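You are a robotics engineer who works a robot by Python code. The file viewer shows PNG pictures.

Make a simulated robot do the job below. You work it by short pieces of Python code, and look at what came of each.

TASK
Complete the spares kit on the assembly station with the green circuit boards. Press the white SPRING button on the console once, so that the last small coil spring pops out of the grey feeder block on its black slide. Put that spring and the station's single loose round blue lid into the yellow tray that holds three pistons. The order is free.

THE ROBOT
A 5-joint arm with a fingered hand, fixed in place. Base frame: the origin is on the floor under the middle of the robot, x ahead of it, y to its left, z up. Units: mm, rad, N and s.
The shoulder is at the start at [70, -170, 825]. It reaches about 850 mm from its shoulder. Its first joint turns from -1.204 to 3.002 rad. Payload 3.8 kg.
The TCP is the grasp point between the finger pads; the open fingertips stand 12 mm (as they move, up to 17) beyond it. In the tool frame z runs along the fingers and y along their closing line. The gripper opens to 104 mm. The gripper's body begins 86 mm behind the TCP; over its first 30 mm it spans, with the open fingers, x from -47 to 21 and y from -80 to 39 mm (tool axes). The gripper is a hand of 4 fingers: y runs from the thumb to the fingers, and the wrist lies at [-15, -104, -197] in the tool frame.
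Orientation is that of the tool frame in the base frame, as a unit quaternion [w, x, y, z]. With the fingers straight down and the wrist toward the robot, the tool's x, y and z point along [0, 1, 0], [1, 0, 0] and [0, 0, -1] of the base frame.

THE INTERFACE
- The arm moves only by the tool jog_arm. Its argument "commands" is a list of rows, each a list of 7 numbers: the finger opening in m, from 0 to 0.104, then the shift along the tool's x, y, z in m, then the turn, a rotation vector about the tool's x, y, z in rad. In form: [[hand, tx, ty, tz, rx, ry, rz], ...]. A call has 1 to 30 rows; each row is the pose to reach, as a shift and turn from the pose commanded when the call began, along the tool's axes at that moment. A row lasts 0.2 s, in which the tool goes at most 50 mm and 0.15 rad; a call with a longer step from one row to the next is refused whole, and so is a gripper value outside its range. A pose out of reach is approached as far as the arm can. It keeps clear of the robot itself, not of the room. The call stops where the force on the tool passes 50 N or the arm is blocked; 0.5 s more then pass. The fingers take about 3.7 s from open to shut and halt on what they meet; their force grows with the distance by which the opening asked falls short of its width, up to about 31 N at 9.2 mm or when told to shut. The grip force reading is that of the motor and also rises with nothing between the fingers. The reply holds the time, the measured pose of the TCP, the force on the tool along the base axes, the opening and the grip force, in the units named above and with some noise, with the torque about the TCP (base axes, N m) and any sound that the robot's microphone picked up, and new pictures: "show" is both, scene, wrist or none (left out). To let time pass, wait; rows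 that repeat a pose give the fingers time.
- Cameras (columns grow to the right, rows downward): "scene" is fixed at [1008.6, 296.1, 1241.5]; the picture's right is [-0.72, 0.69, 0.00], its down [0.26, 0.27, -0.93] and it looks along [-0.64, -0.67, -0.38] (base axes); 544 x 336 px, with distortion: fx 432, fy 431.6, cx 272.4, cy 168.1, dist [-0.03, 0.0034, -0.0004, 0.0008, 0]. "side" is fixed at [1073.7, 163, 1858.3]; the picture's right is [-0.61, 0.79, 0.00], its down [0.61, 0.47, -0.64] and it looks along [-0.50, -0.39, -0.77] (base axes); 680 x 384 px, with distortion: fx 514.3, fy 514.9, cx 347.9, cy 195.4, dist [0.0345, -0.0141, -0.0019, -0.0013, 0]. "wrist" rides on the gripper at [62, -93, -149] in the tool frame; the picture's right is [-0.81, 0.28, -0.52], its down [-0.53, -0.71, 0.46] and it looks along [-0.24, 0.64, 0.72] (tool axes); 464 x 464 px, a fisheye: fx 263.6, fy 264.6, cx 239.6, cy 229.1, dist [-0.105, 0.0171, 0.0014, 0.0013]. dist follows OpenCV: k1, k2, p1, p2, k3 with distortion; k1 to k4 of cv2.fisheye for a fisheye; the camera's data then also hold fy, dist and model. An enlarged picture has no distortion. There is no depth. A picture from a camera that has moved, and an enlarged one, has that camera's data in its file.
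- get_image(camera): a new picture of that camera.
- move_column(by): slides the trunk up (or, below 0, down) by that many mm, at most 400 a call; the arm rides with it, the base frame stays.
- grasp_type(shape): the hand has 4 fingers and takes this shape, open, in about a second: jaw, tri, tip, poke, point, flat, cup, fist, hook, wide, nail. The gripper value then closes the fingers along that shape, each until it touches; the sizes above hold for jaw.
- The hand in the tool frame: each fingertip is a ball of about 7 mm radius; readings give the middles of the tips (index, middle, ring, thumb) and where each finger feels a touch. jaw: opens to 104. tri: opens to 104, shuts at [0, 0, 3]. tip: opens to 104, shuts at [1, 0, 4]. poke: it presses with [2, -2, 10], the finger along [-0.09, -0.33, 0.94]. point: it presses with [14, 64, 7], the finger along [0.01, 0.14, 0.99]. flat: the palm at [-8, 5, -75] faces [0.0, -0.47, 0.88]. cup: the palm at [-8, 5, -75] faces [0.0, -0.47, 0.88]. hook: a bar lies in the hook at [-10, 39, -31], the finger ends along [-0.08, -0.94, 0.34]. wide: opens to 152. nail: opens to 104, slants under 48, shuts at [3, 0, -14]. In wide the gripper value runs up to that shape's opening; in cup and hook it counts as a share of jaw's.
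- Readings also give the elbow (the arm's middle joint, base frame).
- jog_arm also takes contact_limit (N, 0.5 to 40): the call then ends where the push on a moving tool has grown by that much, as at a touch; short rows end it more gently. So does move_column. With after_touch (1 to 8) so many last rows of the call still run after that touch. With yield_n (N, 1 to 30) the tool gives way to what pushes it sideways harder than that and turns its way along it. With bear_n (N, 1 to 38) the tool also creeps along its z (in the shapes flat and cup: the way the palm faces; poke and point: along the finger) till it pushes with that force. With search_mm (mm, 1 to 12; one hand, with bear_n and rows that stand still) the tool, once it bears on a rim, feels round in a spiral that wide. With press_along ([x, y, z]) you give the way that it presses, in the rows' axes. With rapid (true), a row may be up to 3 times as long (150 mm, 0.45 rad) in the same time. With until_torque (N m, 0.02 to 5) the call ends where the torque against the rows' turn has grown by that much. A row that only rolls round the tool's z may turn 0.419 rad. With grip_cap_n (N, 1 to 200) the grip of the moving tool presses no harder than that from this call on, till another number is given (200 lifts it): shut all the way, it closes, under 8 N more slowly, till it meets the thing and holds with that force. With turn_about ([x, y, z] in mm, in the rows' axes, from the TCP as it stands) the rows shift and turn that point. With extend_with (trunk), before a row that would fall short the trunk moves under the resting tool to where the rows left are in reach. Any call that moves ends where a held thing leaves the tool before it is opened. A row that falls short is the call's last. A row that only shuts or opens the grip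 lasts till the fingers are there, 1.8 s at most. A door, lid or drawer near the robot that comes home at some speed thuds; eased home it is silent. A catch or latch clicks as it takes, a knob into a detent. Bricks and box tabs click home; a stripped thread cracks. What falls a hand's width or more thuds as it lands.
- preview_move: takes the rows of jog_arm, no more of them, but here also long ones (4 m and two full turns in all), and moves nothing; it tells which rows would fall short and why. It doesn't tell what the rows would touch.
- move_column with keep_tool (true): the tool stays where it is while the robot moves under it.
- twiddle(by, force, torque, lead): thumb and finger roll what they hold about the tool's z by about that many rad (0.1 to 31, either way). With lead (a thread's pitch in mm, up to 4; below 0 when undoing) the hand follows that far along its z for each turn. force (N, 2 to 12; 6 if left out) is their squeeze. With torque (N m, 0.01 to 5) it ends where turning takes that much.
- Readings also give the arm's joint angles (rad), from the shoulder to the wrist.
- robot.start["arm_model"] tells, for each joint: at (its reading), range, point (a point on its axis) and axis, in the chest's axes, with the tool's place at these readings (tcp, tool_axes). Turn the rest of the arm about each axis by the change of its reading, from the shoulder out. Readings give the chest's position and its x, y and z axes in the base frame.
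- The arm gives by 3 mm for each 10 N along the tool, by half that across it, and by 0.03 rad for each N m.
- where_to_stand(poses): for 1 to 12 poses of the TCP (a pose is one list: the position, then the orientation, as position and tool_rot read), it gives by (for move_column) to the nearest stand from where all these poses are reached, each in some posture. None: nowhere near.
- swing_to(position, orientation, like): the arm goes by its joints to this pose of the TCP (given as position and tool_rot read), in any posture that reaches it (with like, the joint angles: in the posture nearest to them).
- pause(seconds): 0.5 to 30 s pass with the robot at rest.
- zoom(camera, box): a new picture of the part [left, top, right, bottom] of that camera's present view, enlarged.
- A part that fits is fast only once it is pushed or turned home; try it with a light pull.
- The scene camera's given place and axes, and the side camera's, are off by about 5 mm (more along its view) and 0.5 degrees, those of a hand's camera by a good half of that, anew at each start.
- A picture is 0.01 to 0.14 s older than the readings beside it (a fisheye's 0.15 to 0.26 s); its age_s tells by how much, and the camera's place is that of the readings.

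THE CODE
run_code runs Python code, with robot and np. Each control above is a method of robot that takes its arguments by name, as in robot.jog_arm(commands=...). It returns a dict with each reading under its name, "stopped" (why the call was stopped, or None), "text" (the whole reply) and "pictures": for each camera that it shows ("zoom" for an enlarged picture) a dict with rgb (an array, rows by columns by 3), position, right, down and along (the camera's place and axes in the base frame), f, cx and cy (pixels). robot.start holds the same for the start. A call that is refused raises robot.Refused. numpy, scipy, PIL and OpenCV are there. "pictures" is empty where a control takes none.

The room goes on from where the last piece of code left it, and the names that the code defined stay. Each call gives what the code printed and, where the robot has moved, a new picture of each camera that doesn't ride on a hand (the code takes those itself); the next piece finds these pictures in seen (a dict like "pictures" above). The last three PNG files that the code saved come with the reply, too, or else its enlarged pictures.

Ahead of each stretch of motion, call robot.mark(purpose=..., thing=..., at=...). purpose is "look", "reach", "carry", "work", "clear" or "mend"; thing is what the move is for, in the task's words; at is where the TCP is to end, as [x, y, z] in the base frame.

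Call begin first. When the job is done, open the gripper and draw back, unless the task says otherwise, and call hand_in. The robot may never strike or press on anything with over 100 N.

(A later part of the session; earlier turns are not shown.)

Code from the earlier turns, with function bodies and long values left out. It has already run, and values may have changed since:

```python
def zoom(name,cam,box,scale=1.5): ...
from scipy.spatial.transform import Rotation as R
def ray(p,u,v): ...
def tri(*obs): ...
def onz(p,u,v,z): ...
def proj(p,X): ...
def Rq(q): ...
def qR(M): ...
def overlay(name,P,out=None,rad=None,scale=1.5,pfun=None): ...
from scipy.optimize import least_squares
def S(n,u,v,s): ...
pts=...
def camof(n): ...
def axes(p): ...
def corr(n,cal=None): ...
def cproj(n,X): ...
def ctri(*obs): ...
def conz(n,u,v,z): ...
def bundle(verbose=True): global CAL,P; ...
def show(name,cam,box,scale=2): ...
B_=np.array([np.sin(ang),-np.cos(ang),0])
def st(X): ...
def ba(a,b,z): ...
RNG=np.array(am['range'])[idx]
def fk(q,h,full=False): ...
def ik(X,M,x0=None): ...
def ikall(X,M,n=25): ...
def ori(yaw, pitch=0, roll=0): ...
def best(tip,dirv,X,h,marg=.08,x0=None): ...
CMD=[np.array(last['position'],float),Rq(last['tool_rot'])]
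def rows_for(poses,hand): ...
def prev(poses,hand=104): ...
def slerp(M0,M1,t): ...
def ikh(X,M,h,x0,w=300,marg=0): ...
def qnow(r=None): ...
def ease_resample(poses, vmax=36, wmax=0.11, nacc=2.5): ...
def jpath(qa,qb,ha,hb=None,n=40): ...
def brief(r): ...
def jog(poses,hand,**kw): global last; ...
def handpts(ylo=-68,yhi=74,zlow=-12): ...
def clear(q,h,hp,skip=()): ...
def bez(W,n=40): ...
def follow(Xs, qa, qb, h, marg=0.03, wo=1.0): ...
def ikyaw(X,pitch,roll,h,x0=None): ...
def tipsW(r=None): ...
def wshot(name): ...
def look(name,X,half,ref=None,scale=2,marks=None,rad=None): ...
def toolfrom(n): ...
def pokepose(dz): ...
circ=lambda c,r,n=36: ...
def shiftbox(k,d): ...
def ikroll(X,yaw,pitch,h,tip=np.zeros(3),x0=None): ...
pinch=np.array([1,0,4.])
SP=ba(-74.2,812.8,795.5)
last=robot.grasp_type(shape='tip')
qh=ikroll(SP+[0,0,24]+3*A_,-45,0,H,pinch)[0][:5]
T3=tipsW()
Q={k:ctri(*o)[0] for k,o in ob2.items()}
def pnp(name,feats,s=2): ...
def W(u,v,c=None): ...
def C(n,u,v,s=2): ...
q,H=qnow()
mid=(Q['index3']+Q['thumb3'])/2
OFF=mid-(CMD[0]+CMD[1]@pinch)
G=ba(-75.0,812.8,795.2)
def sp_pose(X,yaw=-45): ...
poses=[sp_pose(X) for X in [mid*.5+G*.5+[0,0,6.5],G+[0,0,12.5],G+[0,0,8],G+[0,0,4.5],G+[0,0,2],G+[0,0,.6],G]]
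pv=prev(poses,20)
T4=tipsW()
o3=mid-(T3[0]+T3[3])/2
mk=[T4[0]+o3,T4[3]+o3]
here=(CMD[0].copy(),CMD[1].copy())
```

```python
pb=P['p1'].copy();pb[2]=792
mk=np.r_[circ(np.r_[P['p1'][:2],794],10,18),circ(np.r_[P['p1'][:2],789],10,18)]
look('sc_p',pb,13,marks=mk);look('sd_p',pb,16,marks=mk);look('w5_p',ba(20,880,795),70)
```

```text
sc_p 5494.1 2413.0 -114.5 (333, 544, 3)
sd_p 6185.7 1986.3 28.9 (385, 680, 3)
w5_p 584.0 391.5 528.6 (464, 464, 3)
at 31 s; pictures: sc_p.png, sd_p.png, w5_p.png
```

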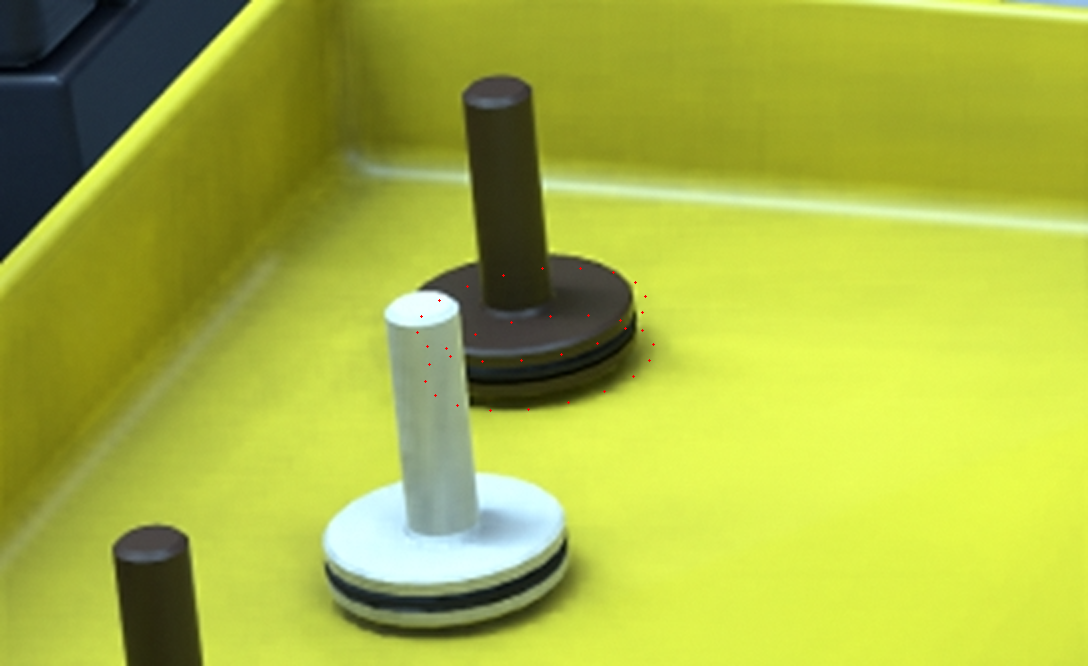

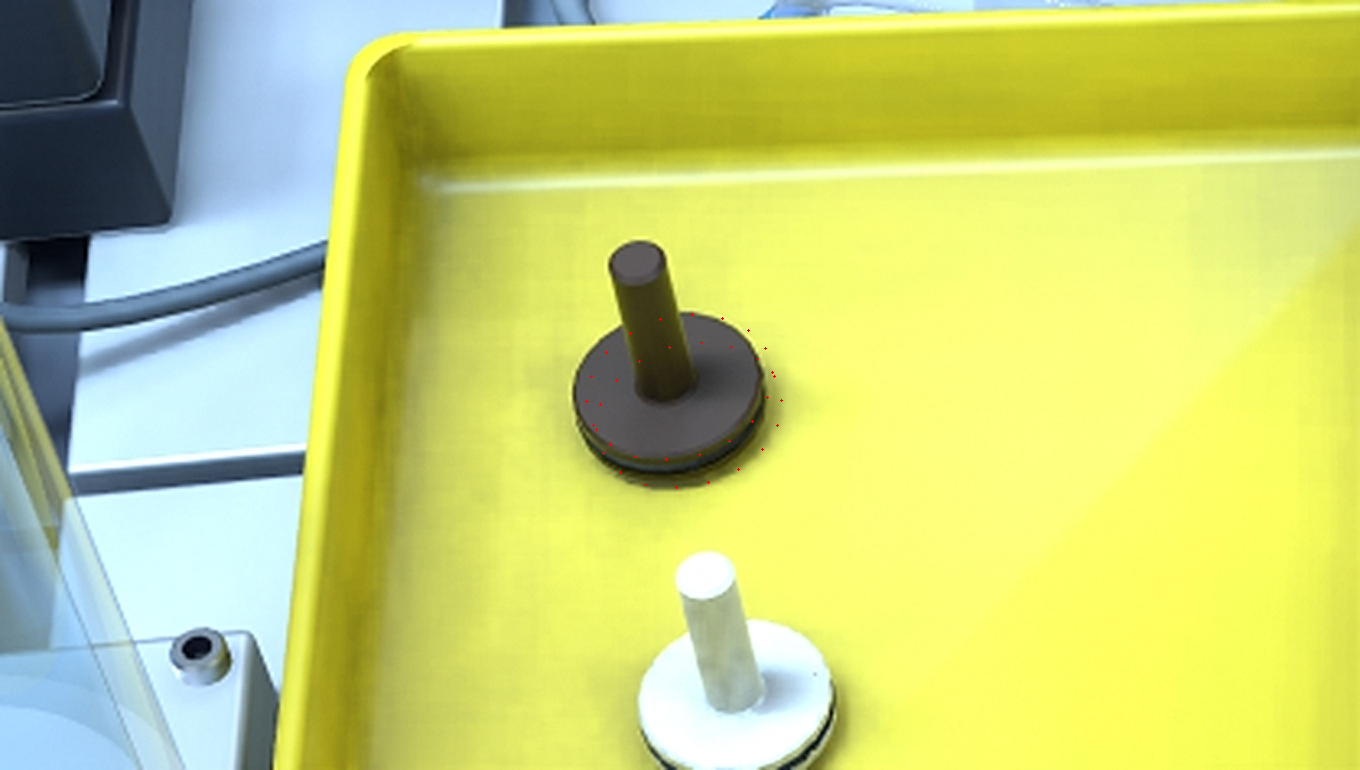

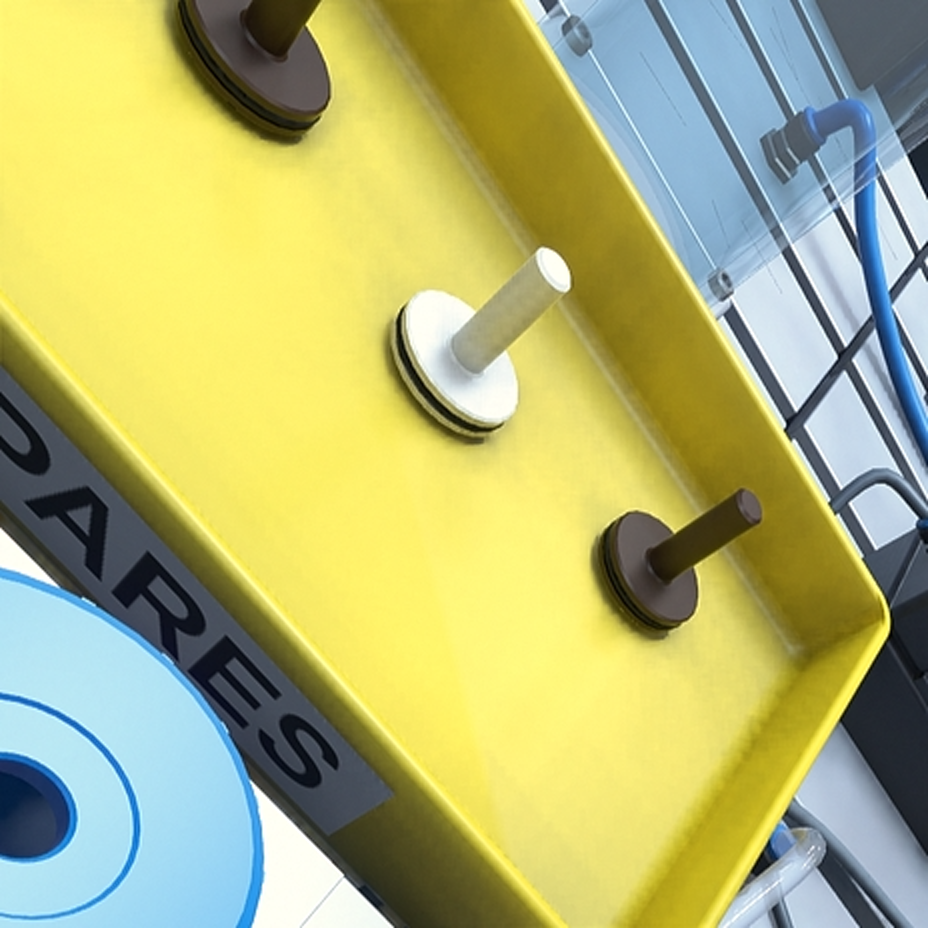

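```python
for k in ('p1','p2','p3','tFR','tFL','tNR','tNL','lid'): print(k,st(ctri(*pts[k][:2])[0]).round(1))
xg=ikroll(G-OFF,-45,0,H,pinch)[0];rollS=xg[5];print(rollS)
def ikyaw2(X,pitch,roll,h,tip=pinch,x0=None):
    def f(x):
        p,m=fk(x[:5],h);return np.r_[p+m@tip-X,300*R.from_matrix(m@ori(x[5],pitch,roll).T).as_rotvec()]
    lo=np.r_[RNG[:,0],-180];hi=np.r_[RNG[:,1],180]
    s=least_squares(f,np.clip([.7,.65,.9,-1.2,.3,-40] if x0 is None else x0,lo+1e-6,hi-1e-6),bounds=(lo,hi),x_scale=[1,1,1,1,1,57])
    assert np.linalg.norm(s.fun)<.5;return s.x
DS=ba(8,853,803.7)
Xs=np.r_[[G+[0,0,d] for d in (0,3,6,9)],bez([G+[0,0,12],G+[0,0,62],ba(-50,825,850),DS+[0,0,62],DS+[0,0,14]],24)]
xs=[ikyaw2(X-OFF,0,rollS,H) for X in Xs]
for X,x in list(zip(Xs,xs))[::2]: print(st(X).round(0),x.round(2),clear(x[:5],H,handpts(-55,45)))
dense=[fk(x[:5],H) for x in xs]
path=[fk(ikyaw2(G+[0,0,d]-OFF,0,rollS,H)[:5],H) for d in (2,6,12)]+ease_resample(dense[4:],vmax=16,nacc=2)
pv=prev(path,0);print(len(path))
```

```text
p1 [  8.3 905.5 817.1]
p2 [ 50.8 896.9 815.7]
p3 [ 94.7 903.2 814.7]
tFR [-24.6 820.1 807. ]
tFL [-28.1 937.3 813.6]
tNR [132.1 823.8 803.2]
tNL [127.9 941.2 809.5]
lid [ 41.9 775.  817.1]
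-22.268566515044796
[-75. 813. 795.] [  0.55   0.71   1.04  -1.24   0.38 -45.  ] (18, 'guide')
[-75. 813. 801.] [  0.55   0.72   1.05  -1.26   0.38 -45.46] (18, 'feeder')
[-75. 813. 807.] [  0.56   0.72   1.06  -1.28   0.38 -45.89] (18, 'feeder')
[-74. 813. 822.] [  0.58   0.73   1.08  -1.33   0.38 -46.6 ] (19, 'feeder')
[-70. 815. 833.] [  0.6    0.73   1.09  -1.35   0.36 -46.34] (22, 'feeder')
[-65. 818. 841.] [  0.62   0.72   1.09  -1.35   0.33 -45.29] (29, 'feeder')
[-57. 822. 846.] [  0.64   0.72   1.09  -1.35   0.3  -43.61] (37, 'feeder')
[-48. 826. 850.] [  0.66   0.7    1.07  -1.33   0.26 -41.47] (44, 'feeder')
[-37. 831. 851.] [  0.69   0.69   1.04  -1.3    0.22 -39.04] (53, 'feeder')
[-26. 837. 851.] [  0.72   0.67   1.01  -1.27   0.17 -36.5 ] (61, 'feeder')
[-15. 842. 849.] [  0.74   0.65   0.97  -1.23   0.13 -34.02] (63, 'cable1')
[ -5. 847. 845.] [  0.77   0.64   0.92  -1.19   0.09 -31.75] (62, 'cable1')
[  3. 851. 837.] [  0.78   0.62   0.88  -1.14   0.06 -29.86] (59, 'bigtube')
[  7. 853. 825.] [  0.79   0.61   0.83  -1.09   0.04 -28.48] (55, 'bigtube')
every row is in reach
fingertips at the last pose, as now bent (base frame): [[618.0, -595.0, 822.0], [612.0, -578.0, 878.0], [603.0, -586.0, 891.0], [598.0, -584.0, 824.0]]
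14
at 31 s; pictures: scene, side
```

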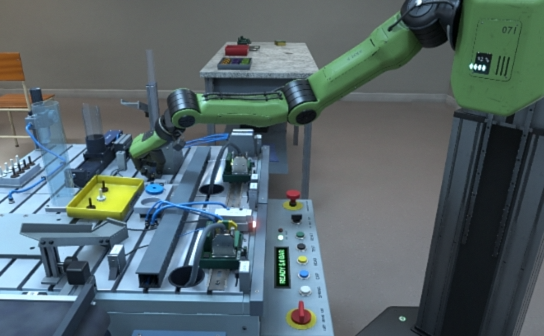

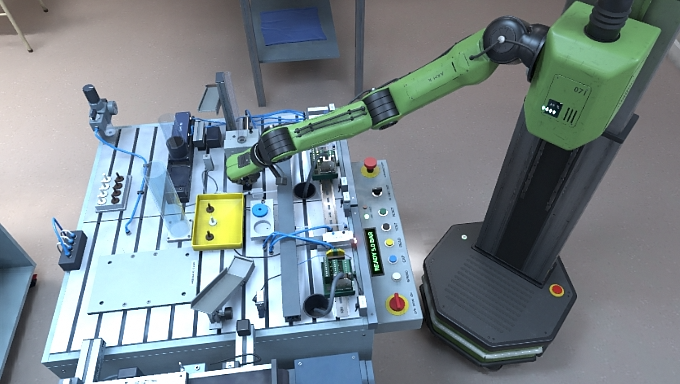

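```python
robot.mark(purpose='carry',thing='small coil spring',at=[float(v) for v in fk(ikyaw2(DS-OFF,0,rollS,H)[:5],H)[0].round()])
jog(path,0)
wshot('w6');T6=tipsW();mk=[T6[0]+o3,T6[3]+o3];print(st(np.array(mk)))
look('sc_t6',DS+[0,0,10],14,marks=mk,rad=7);look('sd_t6',DS+[0,0,10],16,marks=mk,rad=7);look('w6_t',DS+[0,0,5],75)
```

```text
time: 34.2
position: [610.4, -589.4, 826.1]
tool_rot: [0.101, 0.841, 0.505, -0.165]
force: [0.2, 0.1, 0.2]
ft_torque: [-0.01, -0.01, 0.03]
width: 3.2
grasp_force: 3.3
shape: tip
fingertips: [[1.1, 10.7, 5.8], [-8.7, -3.5, -52.4], [-24.6, -5.6, -61.0], [0.5, -12.0, 2.4]]
touch: [[-0.1, 5.6, 5.2], -, -, [-1.1, -5.3, 4.4]]
joint angles: [0.784, 0.606, 0.0, 0.817, 0.0, -1.061, 0.04]
joints allow a turn about the tool's z of: [0.0, 0.0]
chest position: [-0.1, 0.2, 1184.6]
aim [ 610.7 -589.2  825.5] rot err [-0.002 -0.003  0.001]
[[ 11.756 864.575 815.726]
 [  5.856 842.632 819.026]]
sc_t6 5107.4 2016.9 0.9 (333, 544, 3)
sd_t6 6176.9 1757.4 100.8 (385, 680, 3)
w6_t 700.2 277.6 74.8 (464, 464, 3)
at 34 s; pictures: scene, side, sc_t6.png, sd_t6.png, w6_t.png
```

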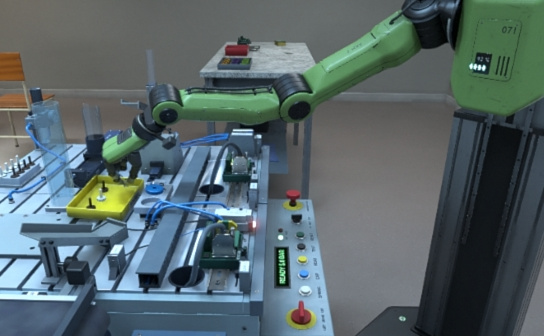

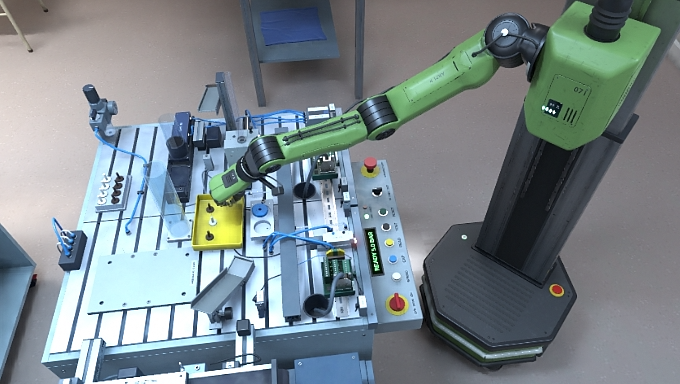

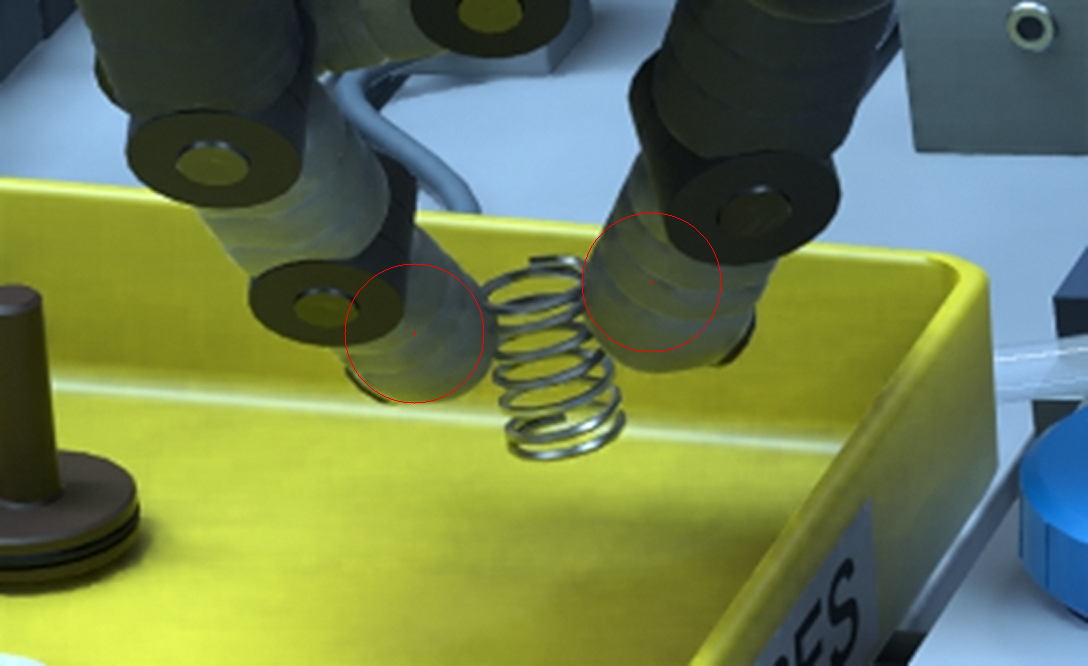

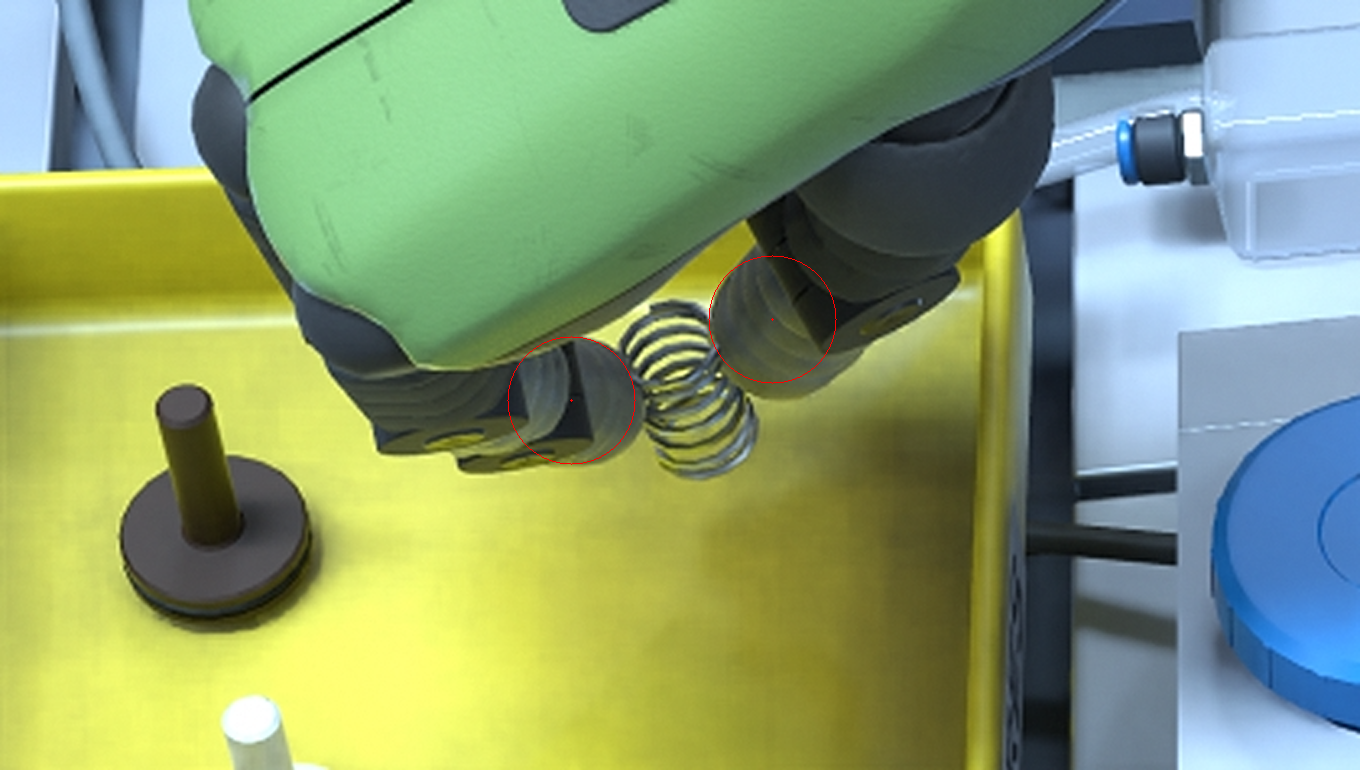

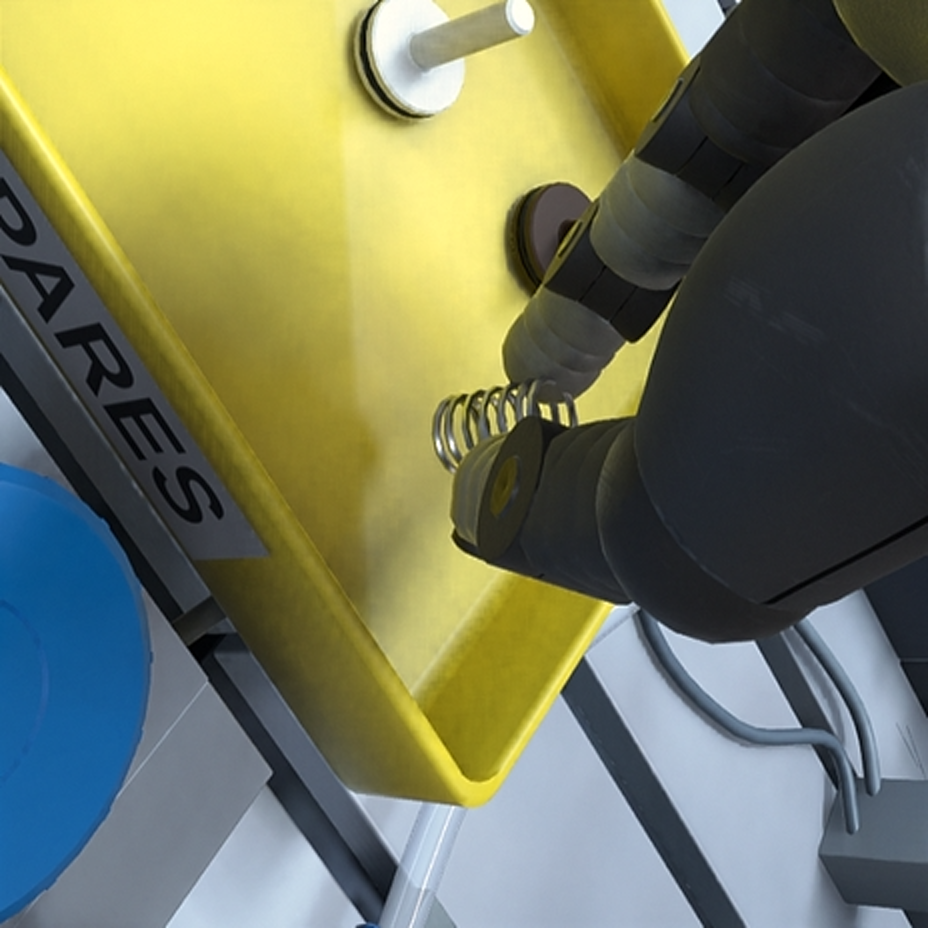

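```python
top,e1=tri(C('sc_t6',540,284),C('sd_t6',677,346));bot,e2=tri(C('sc_t6',566,434),C('sd_t6',702,432))
ax=(top-bot)/np.linalg.norm(top-bot);print(st(top),e1,st(bot),e2,st(ax),np.linalg.norm(top-bot))
d1=tri(C('sc_p',445,531),C('sd_p',736,696));print('disc top',st(d1[0]),d1[1])
o,d=ray(*C('sc_p',449,573));t=((d1[0]-o)[:2]@d[:2])/(d[:2]@d[:2]);print('disc bottom',st(o+t*d))
ax_t=CMD[1].T@ax;bot_t=CMD[1].T@(bot-OFF-CMD[0]);print(ax_t,bot_t)
q,H=qnow()
qd,e,a,m=best(bot_t,-ax_t,ba(8,853,790.5)-OFF,H,x0=q);print(qd,q,e,a,clear(qd,H,handpts(-55,45)),R.from_matrix(CMD[1].T@m).as_rotvec(degrees=True))
```

```text
[  9.253 852.447 820.135] [0.042 0.042] [  7.215 852.779 802.664] [0.179 0.179] [ 0.116 -0.019  0.993] 17.593182514470502
disc top [ 50.391 898.089 793.326] [0.009 0.009]
disc bottom [ 50.489 898.304 789.148]
[-0.269  0.016 -0.963] [ 6.062 -0.439 18.175]
[ 0.817  0.605  0.725 -1.038  0.216] [ 0.784  0.606  0.817 -1.061  0.04 ] 1.1368683772161603e-13 nan (39, 'table') [2.095 6.595 8.855]
at 34 s; pictures: none, as the robot has not moved
```

```python
cs=np.array([ctri(*pts[k][:2])[0] for k in ('tFR','tFL','tNR','tNL')])
co=np.linalg.lstsq(np.c_[st(cs)[:,:2],np.ones(4)],cs[:,2],rcond=None)[0];print(co)
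floor=lambda a,b:789.15+co[0]*(a-50.5)+co[1]*(b-898.3)
print(floor(7,853))
drop=802.66-1.1-floor(7,853);print(drop)
X0=DS+[0,0,14]
poses=[fk(ikyaw2(X0-[0,0,drop*f]-OFF,0,rollS+2*f,H)[:5],H) for f in (.2,.5,.72,.87,.96,1)]
robot.mark(purpose='carry',thing='small coil spring',at=[float(v) for v in poses[-1][0].round()])
jog(poses,0,contact_limit=2.5)
wshot('w7')
look('sc_t7',DS,14);look('sd_t7',DS,16);look('w7_t',DS-[0,0,5],50)
```

```text
[ -0.027   0.054 762.268]
787.8791592020094
13.680840797990527
time: 35.7
position: [609.3, -590.6, 812.9]
tool_rot: [0.086, 0.854, 0.49, -0.152]
force: [-1.4, 0.3, -1.1]
ft_torque: [0.0, -0.01, -0.03]
width: 3.2
grasp_force: 2.9
shape: tip
fingertips: [[1.1, 10.7, 5.8], [-8.7, -3.5, -52.4], [-24.6, -5.6, -61.0], [0.5, -12.0, 2.4]]
touch: [[0.5, 6.5, 5.3], -, -, [-1.1, -6.3, 3.7]]
joint angles: [0.808, 0.599, 0.0, 0.737, 0.0, -1.021, 0.079]
joints allow a turn about the tool's z of: [0.0, 0.0]
chest position: [0.0, 0.2, 1184.6]
aim [ 610.7 -589.4  811.8] rot err [ 0.003  0.    -0.003]
sc_t7 5047.7 1990.7 -44.4 (333, 544, 3)
sd_t7 6176.9 1745.7 76.9 (385, 680, 3)
w7_t 1125.4 278.0 8.8 (464, 464, 3)
at 36 s; pictures: scene, side, sc_t7.png, sd_t7.png, w7_t.png
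```

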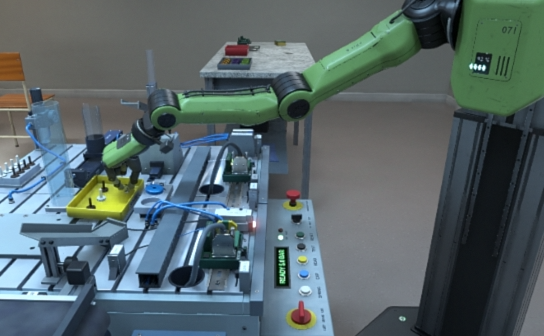

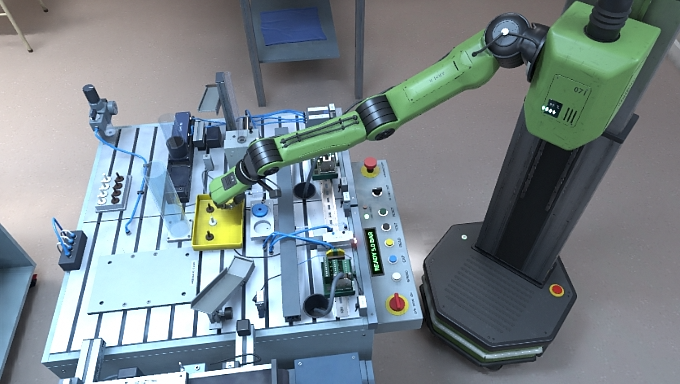

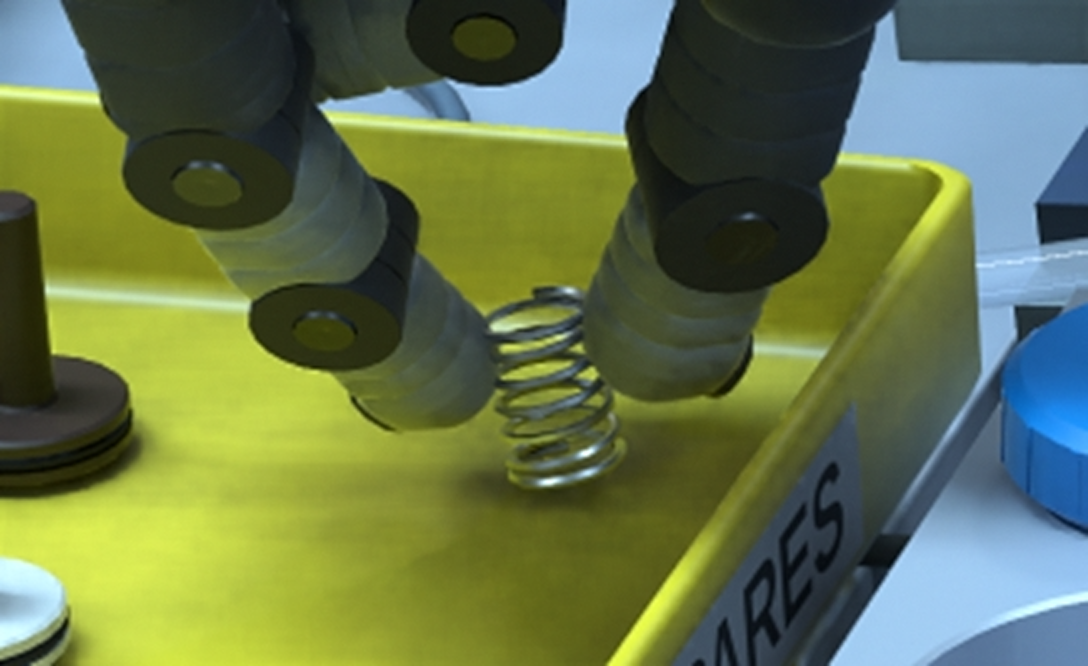

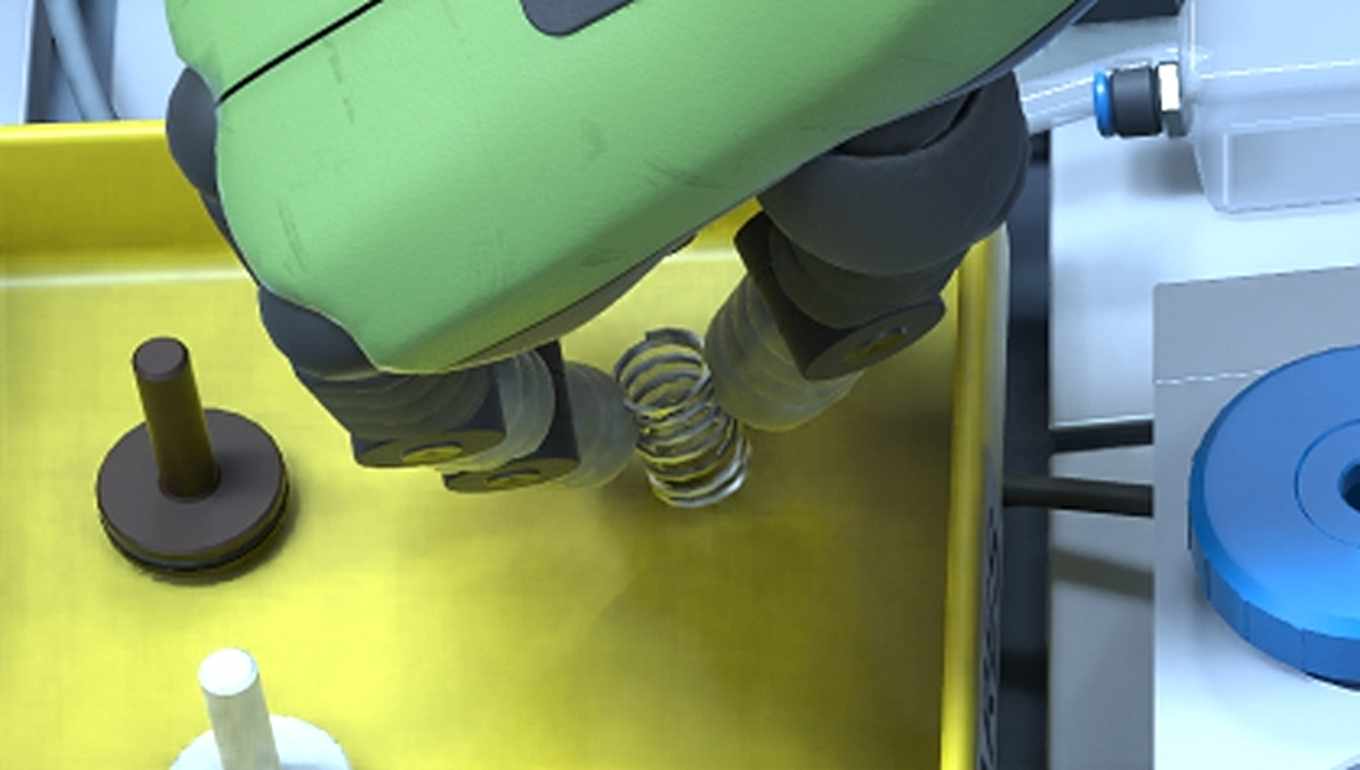

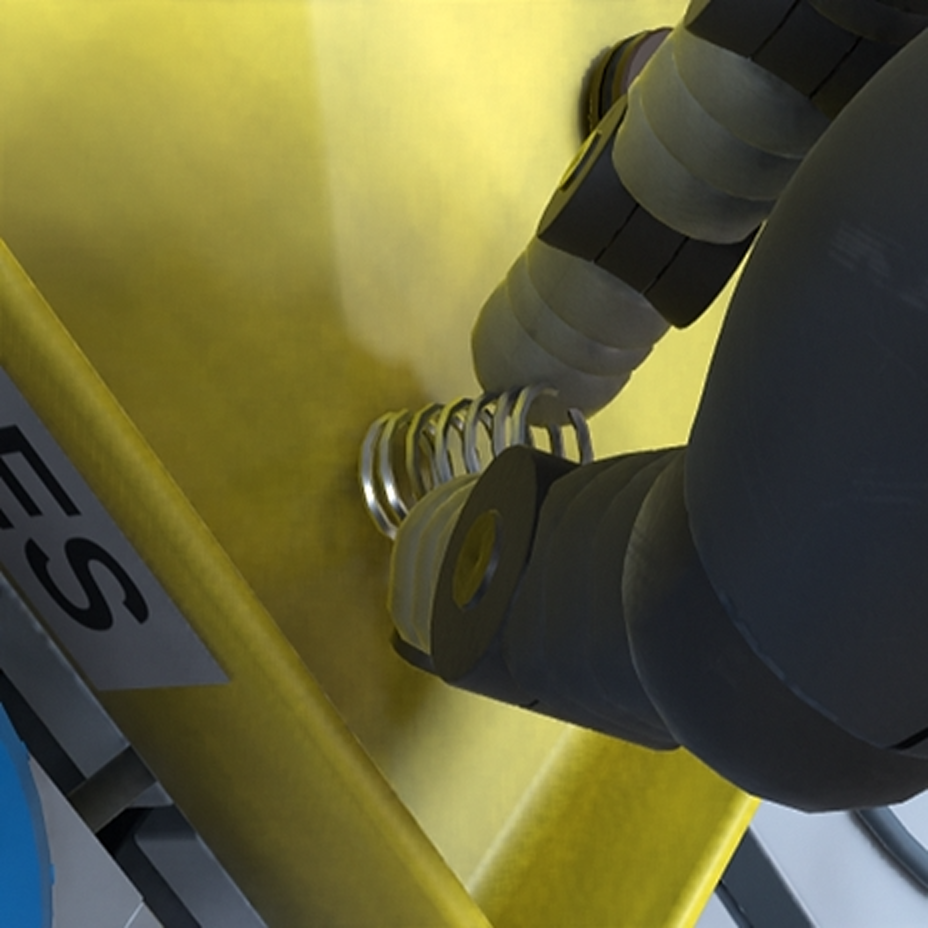

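```python
bot,e2=tri(C('sc_t7',566,463),C('sd_t7',697,461));print(st(bot),e2,floor(*st(bot)[:2]))
q,H=qnow()
X1=X0-[0,0,drop]
LID=ba(41.6,775.1,815.2);rollL=-8.
xl=ikyaw2(LID+[0,0,18]-OFF,0,rollL,H);print(xl)
Xs=bez([X1+[0,0,5],X1+[0,0,48],ba(20,825,860),LID+[0,0,50],LID+[0,0,18]],24)
rl=np.interp(np.linspace(0,1,24),[0,.15,.9,1],[rollS+2,rollS+2,rollL,rollL])
xs=[ikyaw2(X-OFF,0,r,H) for X,r in zip(Xs,rl)]
print(min(clear(x[:5],H,handpts(-60,55)) for x in xs), clear(ikyaw2(LID-OFF,0,rollL,H)[:5],H,handpts(-60,55)))
path=ease_resample([fk(x[:5],H) for x in xs],vmax=16,wmax=.08,nacc=2)
print(np.array([st(p+m@pinch+OFF) for p,m in path]).round(0))
pv=prev(path,30)
```

```text
[  6.801 853.349 788.456] [0.104 0.104] 787.9033220822258
[  0.6     0.588   1.267  -1.481   0.616 -51.911]
(21, 'hoses') (20, 'hoses')
[[  8. 853. 813.]
 [  9. 851. 824.]
 [ 11. 845. 838.]
 [ 16. 834. 848.]
 [ 22. 821. 854.]
 [ 28. 807. 856.]
 [ 34. 793. 854.]
 [ 39. 780. 847.]
 [ 41. 776. 837.]
 [ 42. 775. 833.]]
every row is in reach
fingertips at the last pose, as now bent (base frame): [[585.0, -520.0, 837.0], [574.0, -509.0, 895.0], [561.0, -517.0, 906.0], [570.0, -502.0, 839.0]]
at 36 s; pictures: scene, side
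```

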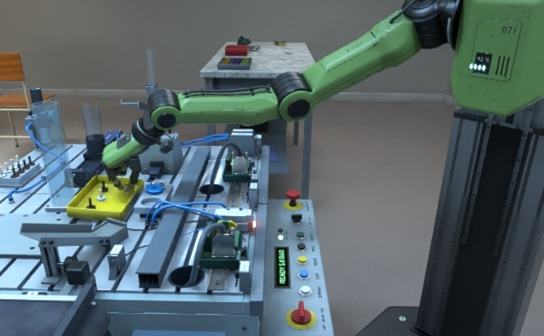

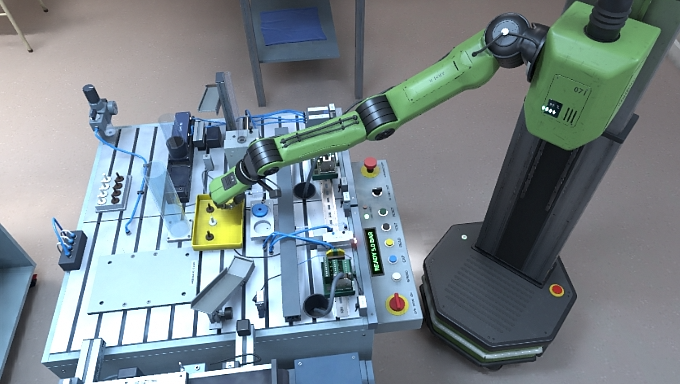

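```python
robot.mark(purpose='clear',thing='small coil spring',at=[float(v) for v in CMD[0].round()])
jog([(CMD[0].copy(),CMD[1].copy())],20)
if last['width']>14 and 'touch:' not in last['text']:
    robot.mark(purpose='reach',thing='round blue lid',at=[float(v) for v in fk(ikyaw2(LID-OFF,0,rollL,H)[:5],H)[0].round()])
    jog(path,[20,20,26,32,38,44,52,52,52,52])
    wshot('w8');T8=tipsW();mk=[T8[0]+o3,T8[3]+o3];print(st(np.array(mk)))
    look('sc_t8',LID+[0,0,12]+20*B_,24,marks=mk,rad=7);look('sd_t8',LID+[0,0,12]+20*B_,24,marks=mk,rad=7);look('w8_t',LID+[0,0,8],80)
```

```text
time: 37.2
position: [609.4, -590.6, 813.0]
tool_rot: [0.086, 0.854, 0.49, -0.152]
force: [0.2, 0.1, -1.1]
mean force: [0.08, -0.03, -0.04]
ft_torque: [-0.02, 0.01, 0.02]
width: 20.9
grasp_force: 0.0
shape: tip
fingertips: [[-0.1, 18.2, 3.6], [-8.6, -3.1, -47.8], [-24.8, -7.6, -56.0], [-0.5, -18.7, 3.7]]
joint angles: [0.808, 0.599, 0.0, 0.737, 0.0, -1.021, 0.079]
joints allow a turn about the tool's z of: [0.0, 0.0]
chest position: [0.0, 0.2, 1184.6]
aim [ 610.7 -589.4  811.8] rot err [ 0.003  0.    -0.003]
time: 39.8
position: [577.6, -510.4, 841.1]
tool_rot: [0.023, 0.943, 0.326, -0.067]
force: [-0.9, 0.4, -0.3]
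ft_torque: [0.01, 0.03, 0.01]
width: 49.9
grasp_force: 0.0
shape: tip
fingertips: [[-0.6, 33.2, 4.3], [-9.0, -4.0, -47.6], [-24.3, -6.4, -54.8], [0.5, -34.4, 3.2]]
joint angles: [0.599, 0.588, 0.0, 1.269, 0.0, -1.48, 0.614]
joints allow a turn about the tool's z of: [0.0, 0.0]
chest position: [-0.1, 0.2, 1184.6]
aim [ 578.7 -511.2  841. ] rot err [-0.001  0.002  0.001]
[[ 37.363 807.786 832.292]
 [ 46.79  740.836 833.246]]
sc_t8 2977.1 1153.7 55.7 (333, 544, 3)
sd_t8 4136.3 1113.0 99.1 (385, 680, 3)
w8_t 649.3 265.7 89.6 (464, 464, 3)
at 40 s; pictures: scene, side, sc_t8.png, sd_t8.png, w8_t.png
```

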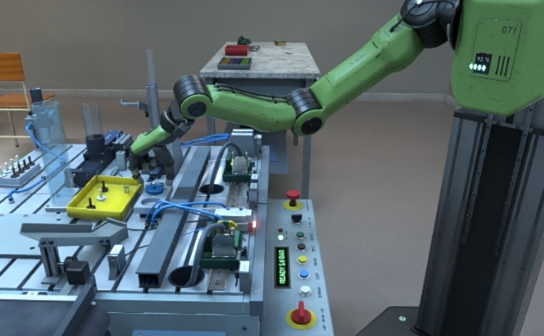

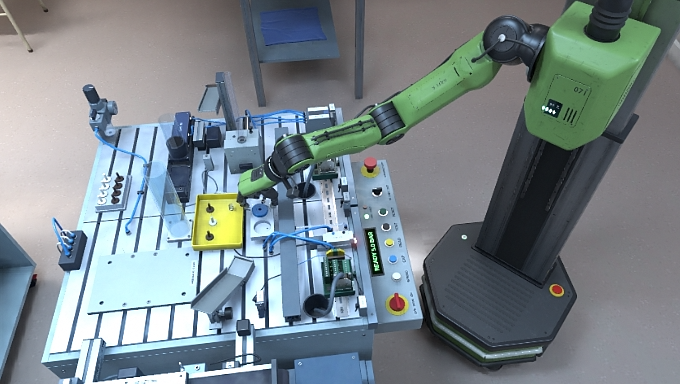

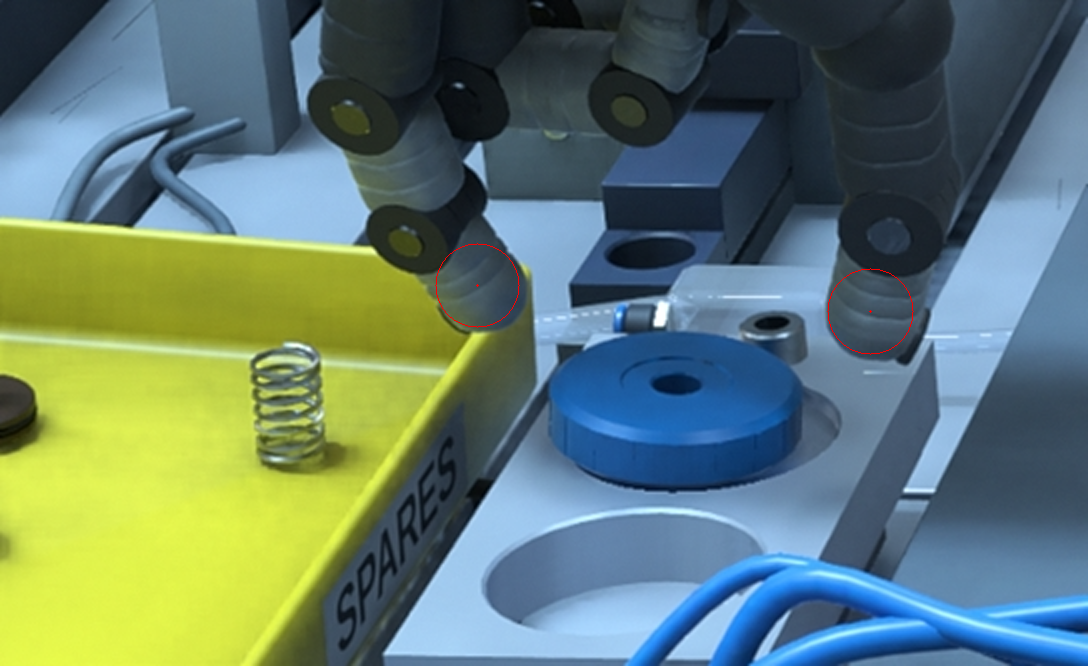

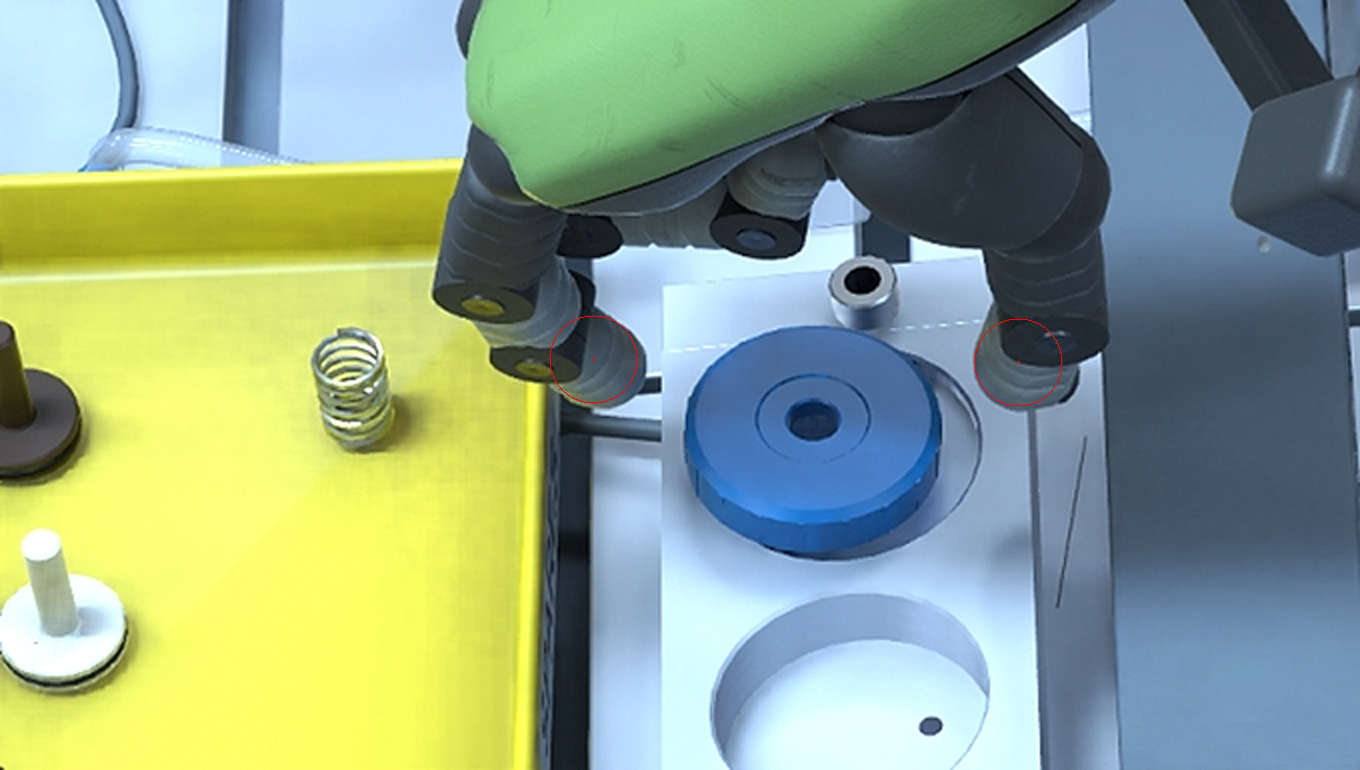

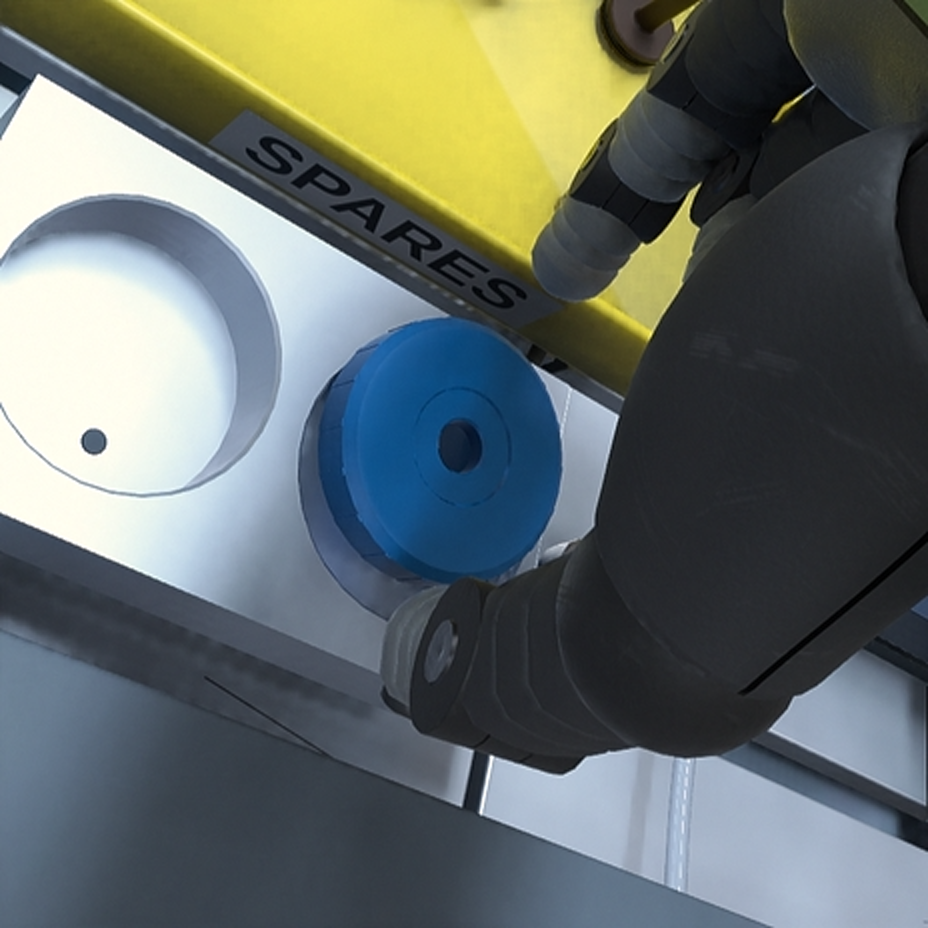

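```python
ti,e1=tri(C('sc_t8',482,288),C('sd_t8',602,362));tt,e2=tri(C('sc_t8',871,316),C('sd_t8',1019,366));lc,e3=tri(C('sc_t8',676,383),C('sd_t8',813.5,419))
print(st(ti),e1,st(tt),e2,st(lc),e3)
midL=(ti+tt)/2;OFFL=midL-(CMD[0]+CMD[1]@pinch);print(st(midL),st(OFFL),st(OFF))
GL=ba(41.6,775.2,814.4)
poses=[fk(ikyaw2(GL+[0,0,d]-OFFL,0,rollL,H)[:5],H) for d in (14,9.5,5.5,3,1.5,.5,0)]
robot.mark(purpose='reach',thing='round blue lid',at=[float(v) for v in poses[-1][0].round()])
jog(poses,[52,52,48,48,48,48,48],contact_limit=2.5,grip_cap_n=7)
wshot('w9');T9=tipsW();o8=midL-(T8[0]+T8[3])/2;mk=[T9[0]+o8,T9[3]+o8];print(st(np.array(mk)))
look('sc_t9',LID+[0,0,4],16,marks=mk,rad=7);look('sd_t9',LID+[0,0,4],16,marks=mk,rad=7);look('w9_t',LID,70)
```

```text
[ 38.315 806.494 832.296] [0.227 0.227] [ 46.888 740.719 832.333] [0.027 0.027] [ 41.75  775.172 817.168] [0.147 0.147]
[ 42.602 773.606 832.314] [-4.172  2.801 -4.558] [-5.174  4.294 -3.672]
time: 41.3
position: [577.1, -513.6, 823.5]
tool_rot: [0.024, 0.941, 0.332, -0.067]
force: [-0.3, 0.0, 0.3]
ft_torque: [0.02, 0.02, 0.03]
width: 48.4
grasp_force: 0.1
shape: tip
fingertips: [[-0.1, 31.2, 4.4], [-9.0, -4.0, -47.6], [-24.3, -6.4, -54.8], [0.5, -32.5, 3.3]]
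touch: [-, -, -, [0.5, -32.5, 11.3]]
joint angles: [0.586, 0.583, 0.0, 1.227, 0.0, -1.426, 0.614]
joints allow a turn about the tool's z of: [0.0, 0.0]
chest position: [0.0, 0.2, 1184.6]
aim [ 579.1 -513.1  823.1] rot err [-0.002  0.002  0.001]
[[ 36.379 807.118 814.099]
 [ 44.037 743.875 815.06 ]]
sc_t9 4465.7 1499.8 -29.9 (333, 544, 3)
sd_t9 6168.0 1397.8 29.4 (385, 680, 3)
w9_t 768.6 248.3 76.0 (464, 464, 3)
at 41 s; pictures: scene, side, sc_t9.png, sd_t9.png, w9_t.png
```

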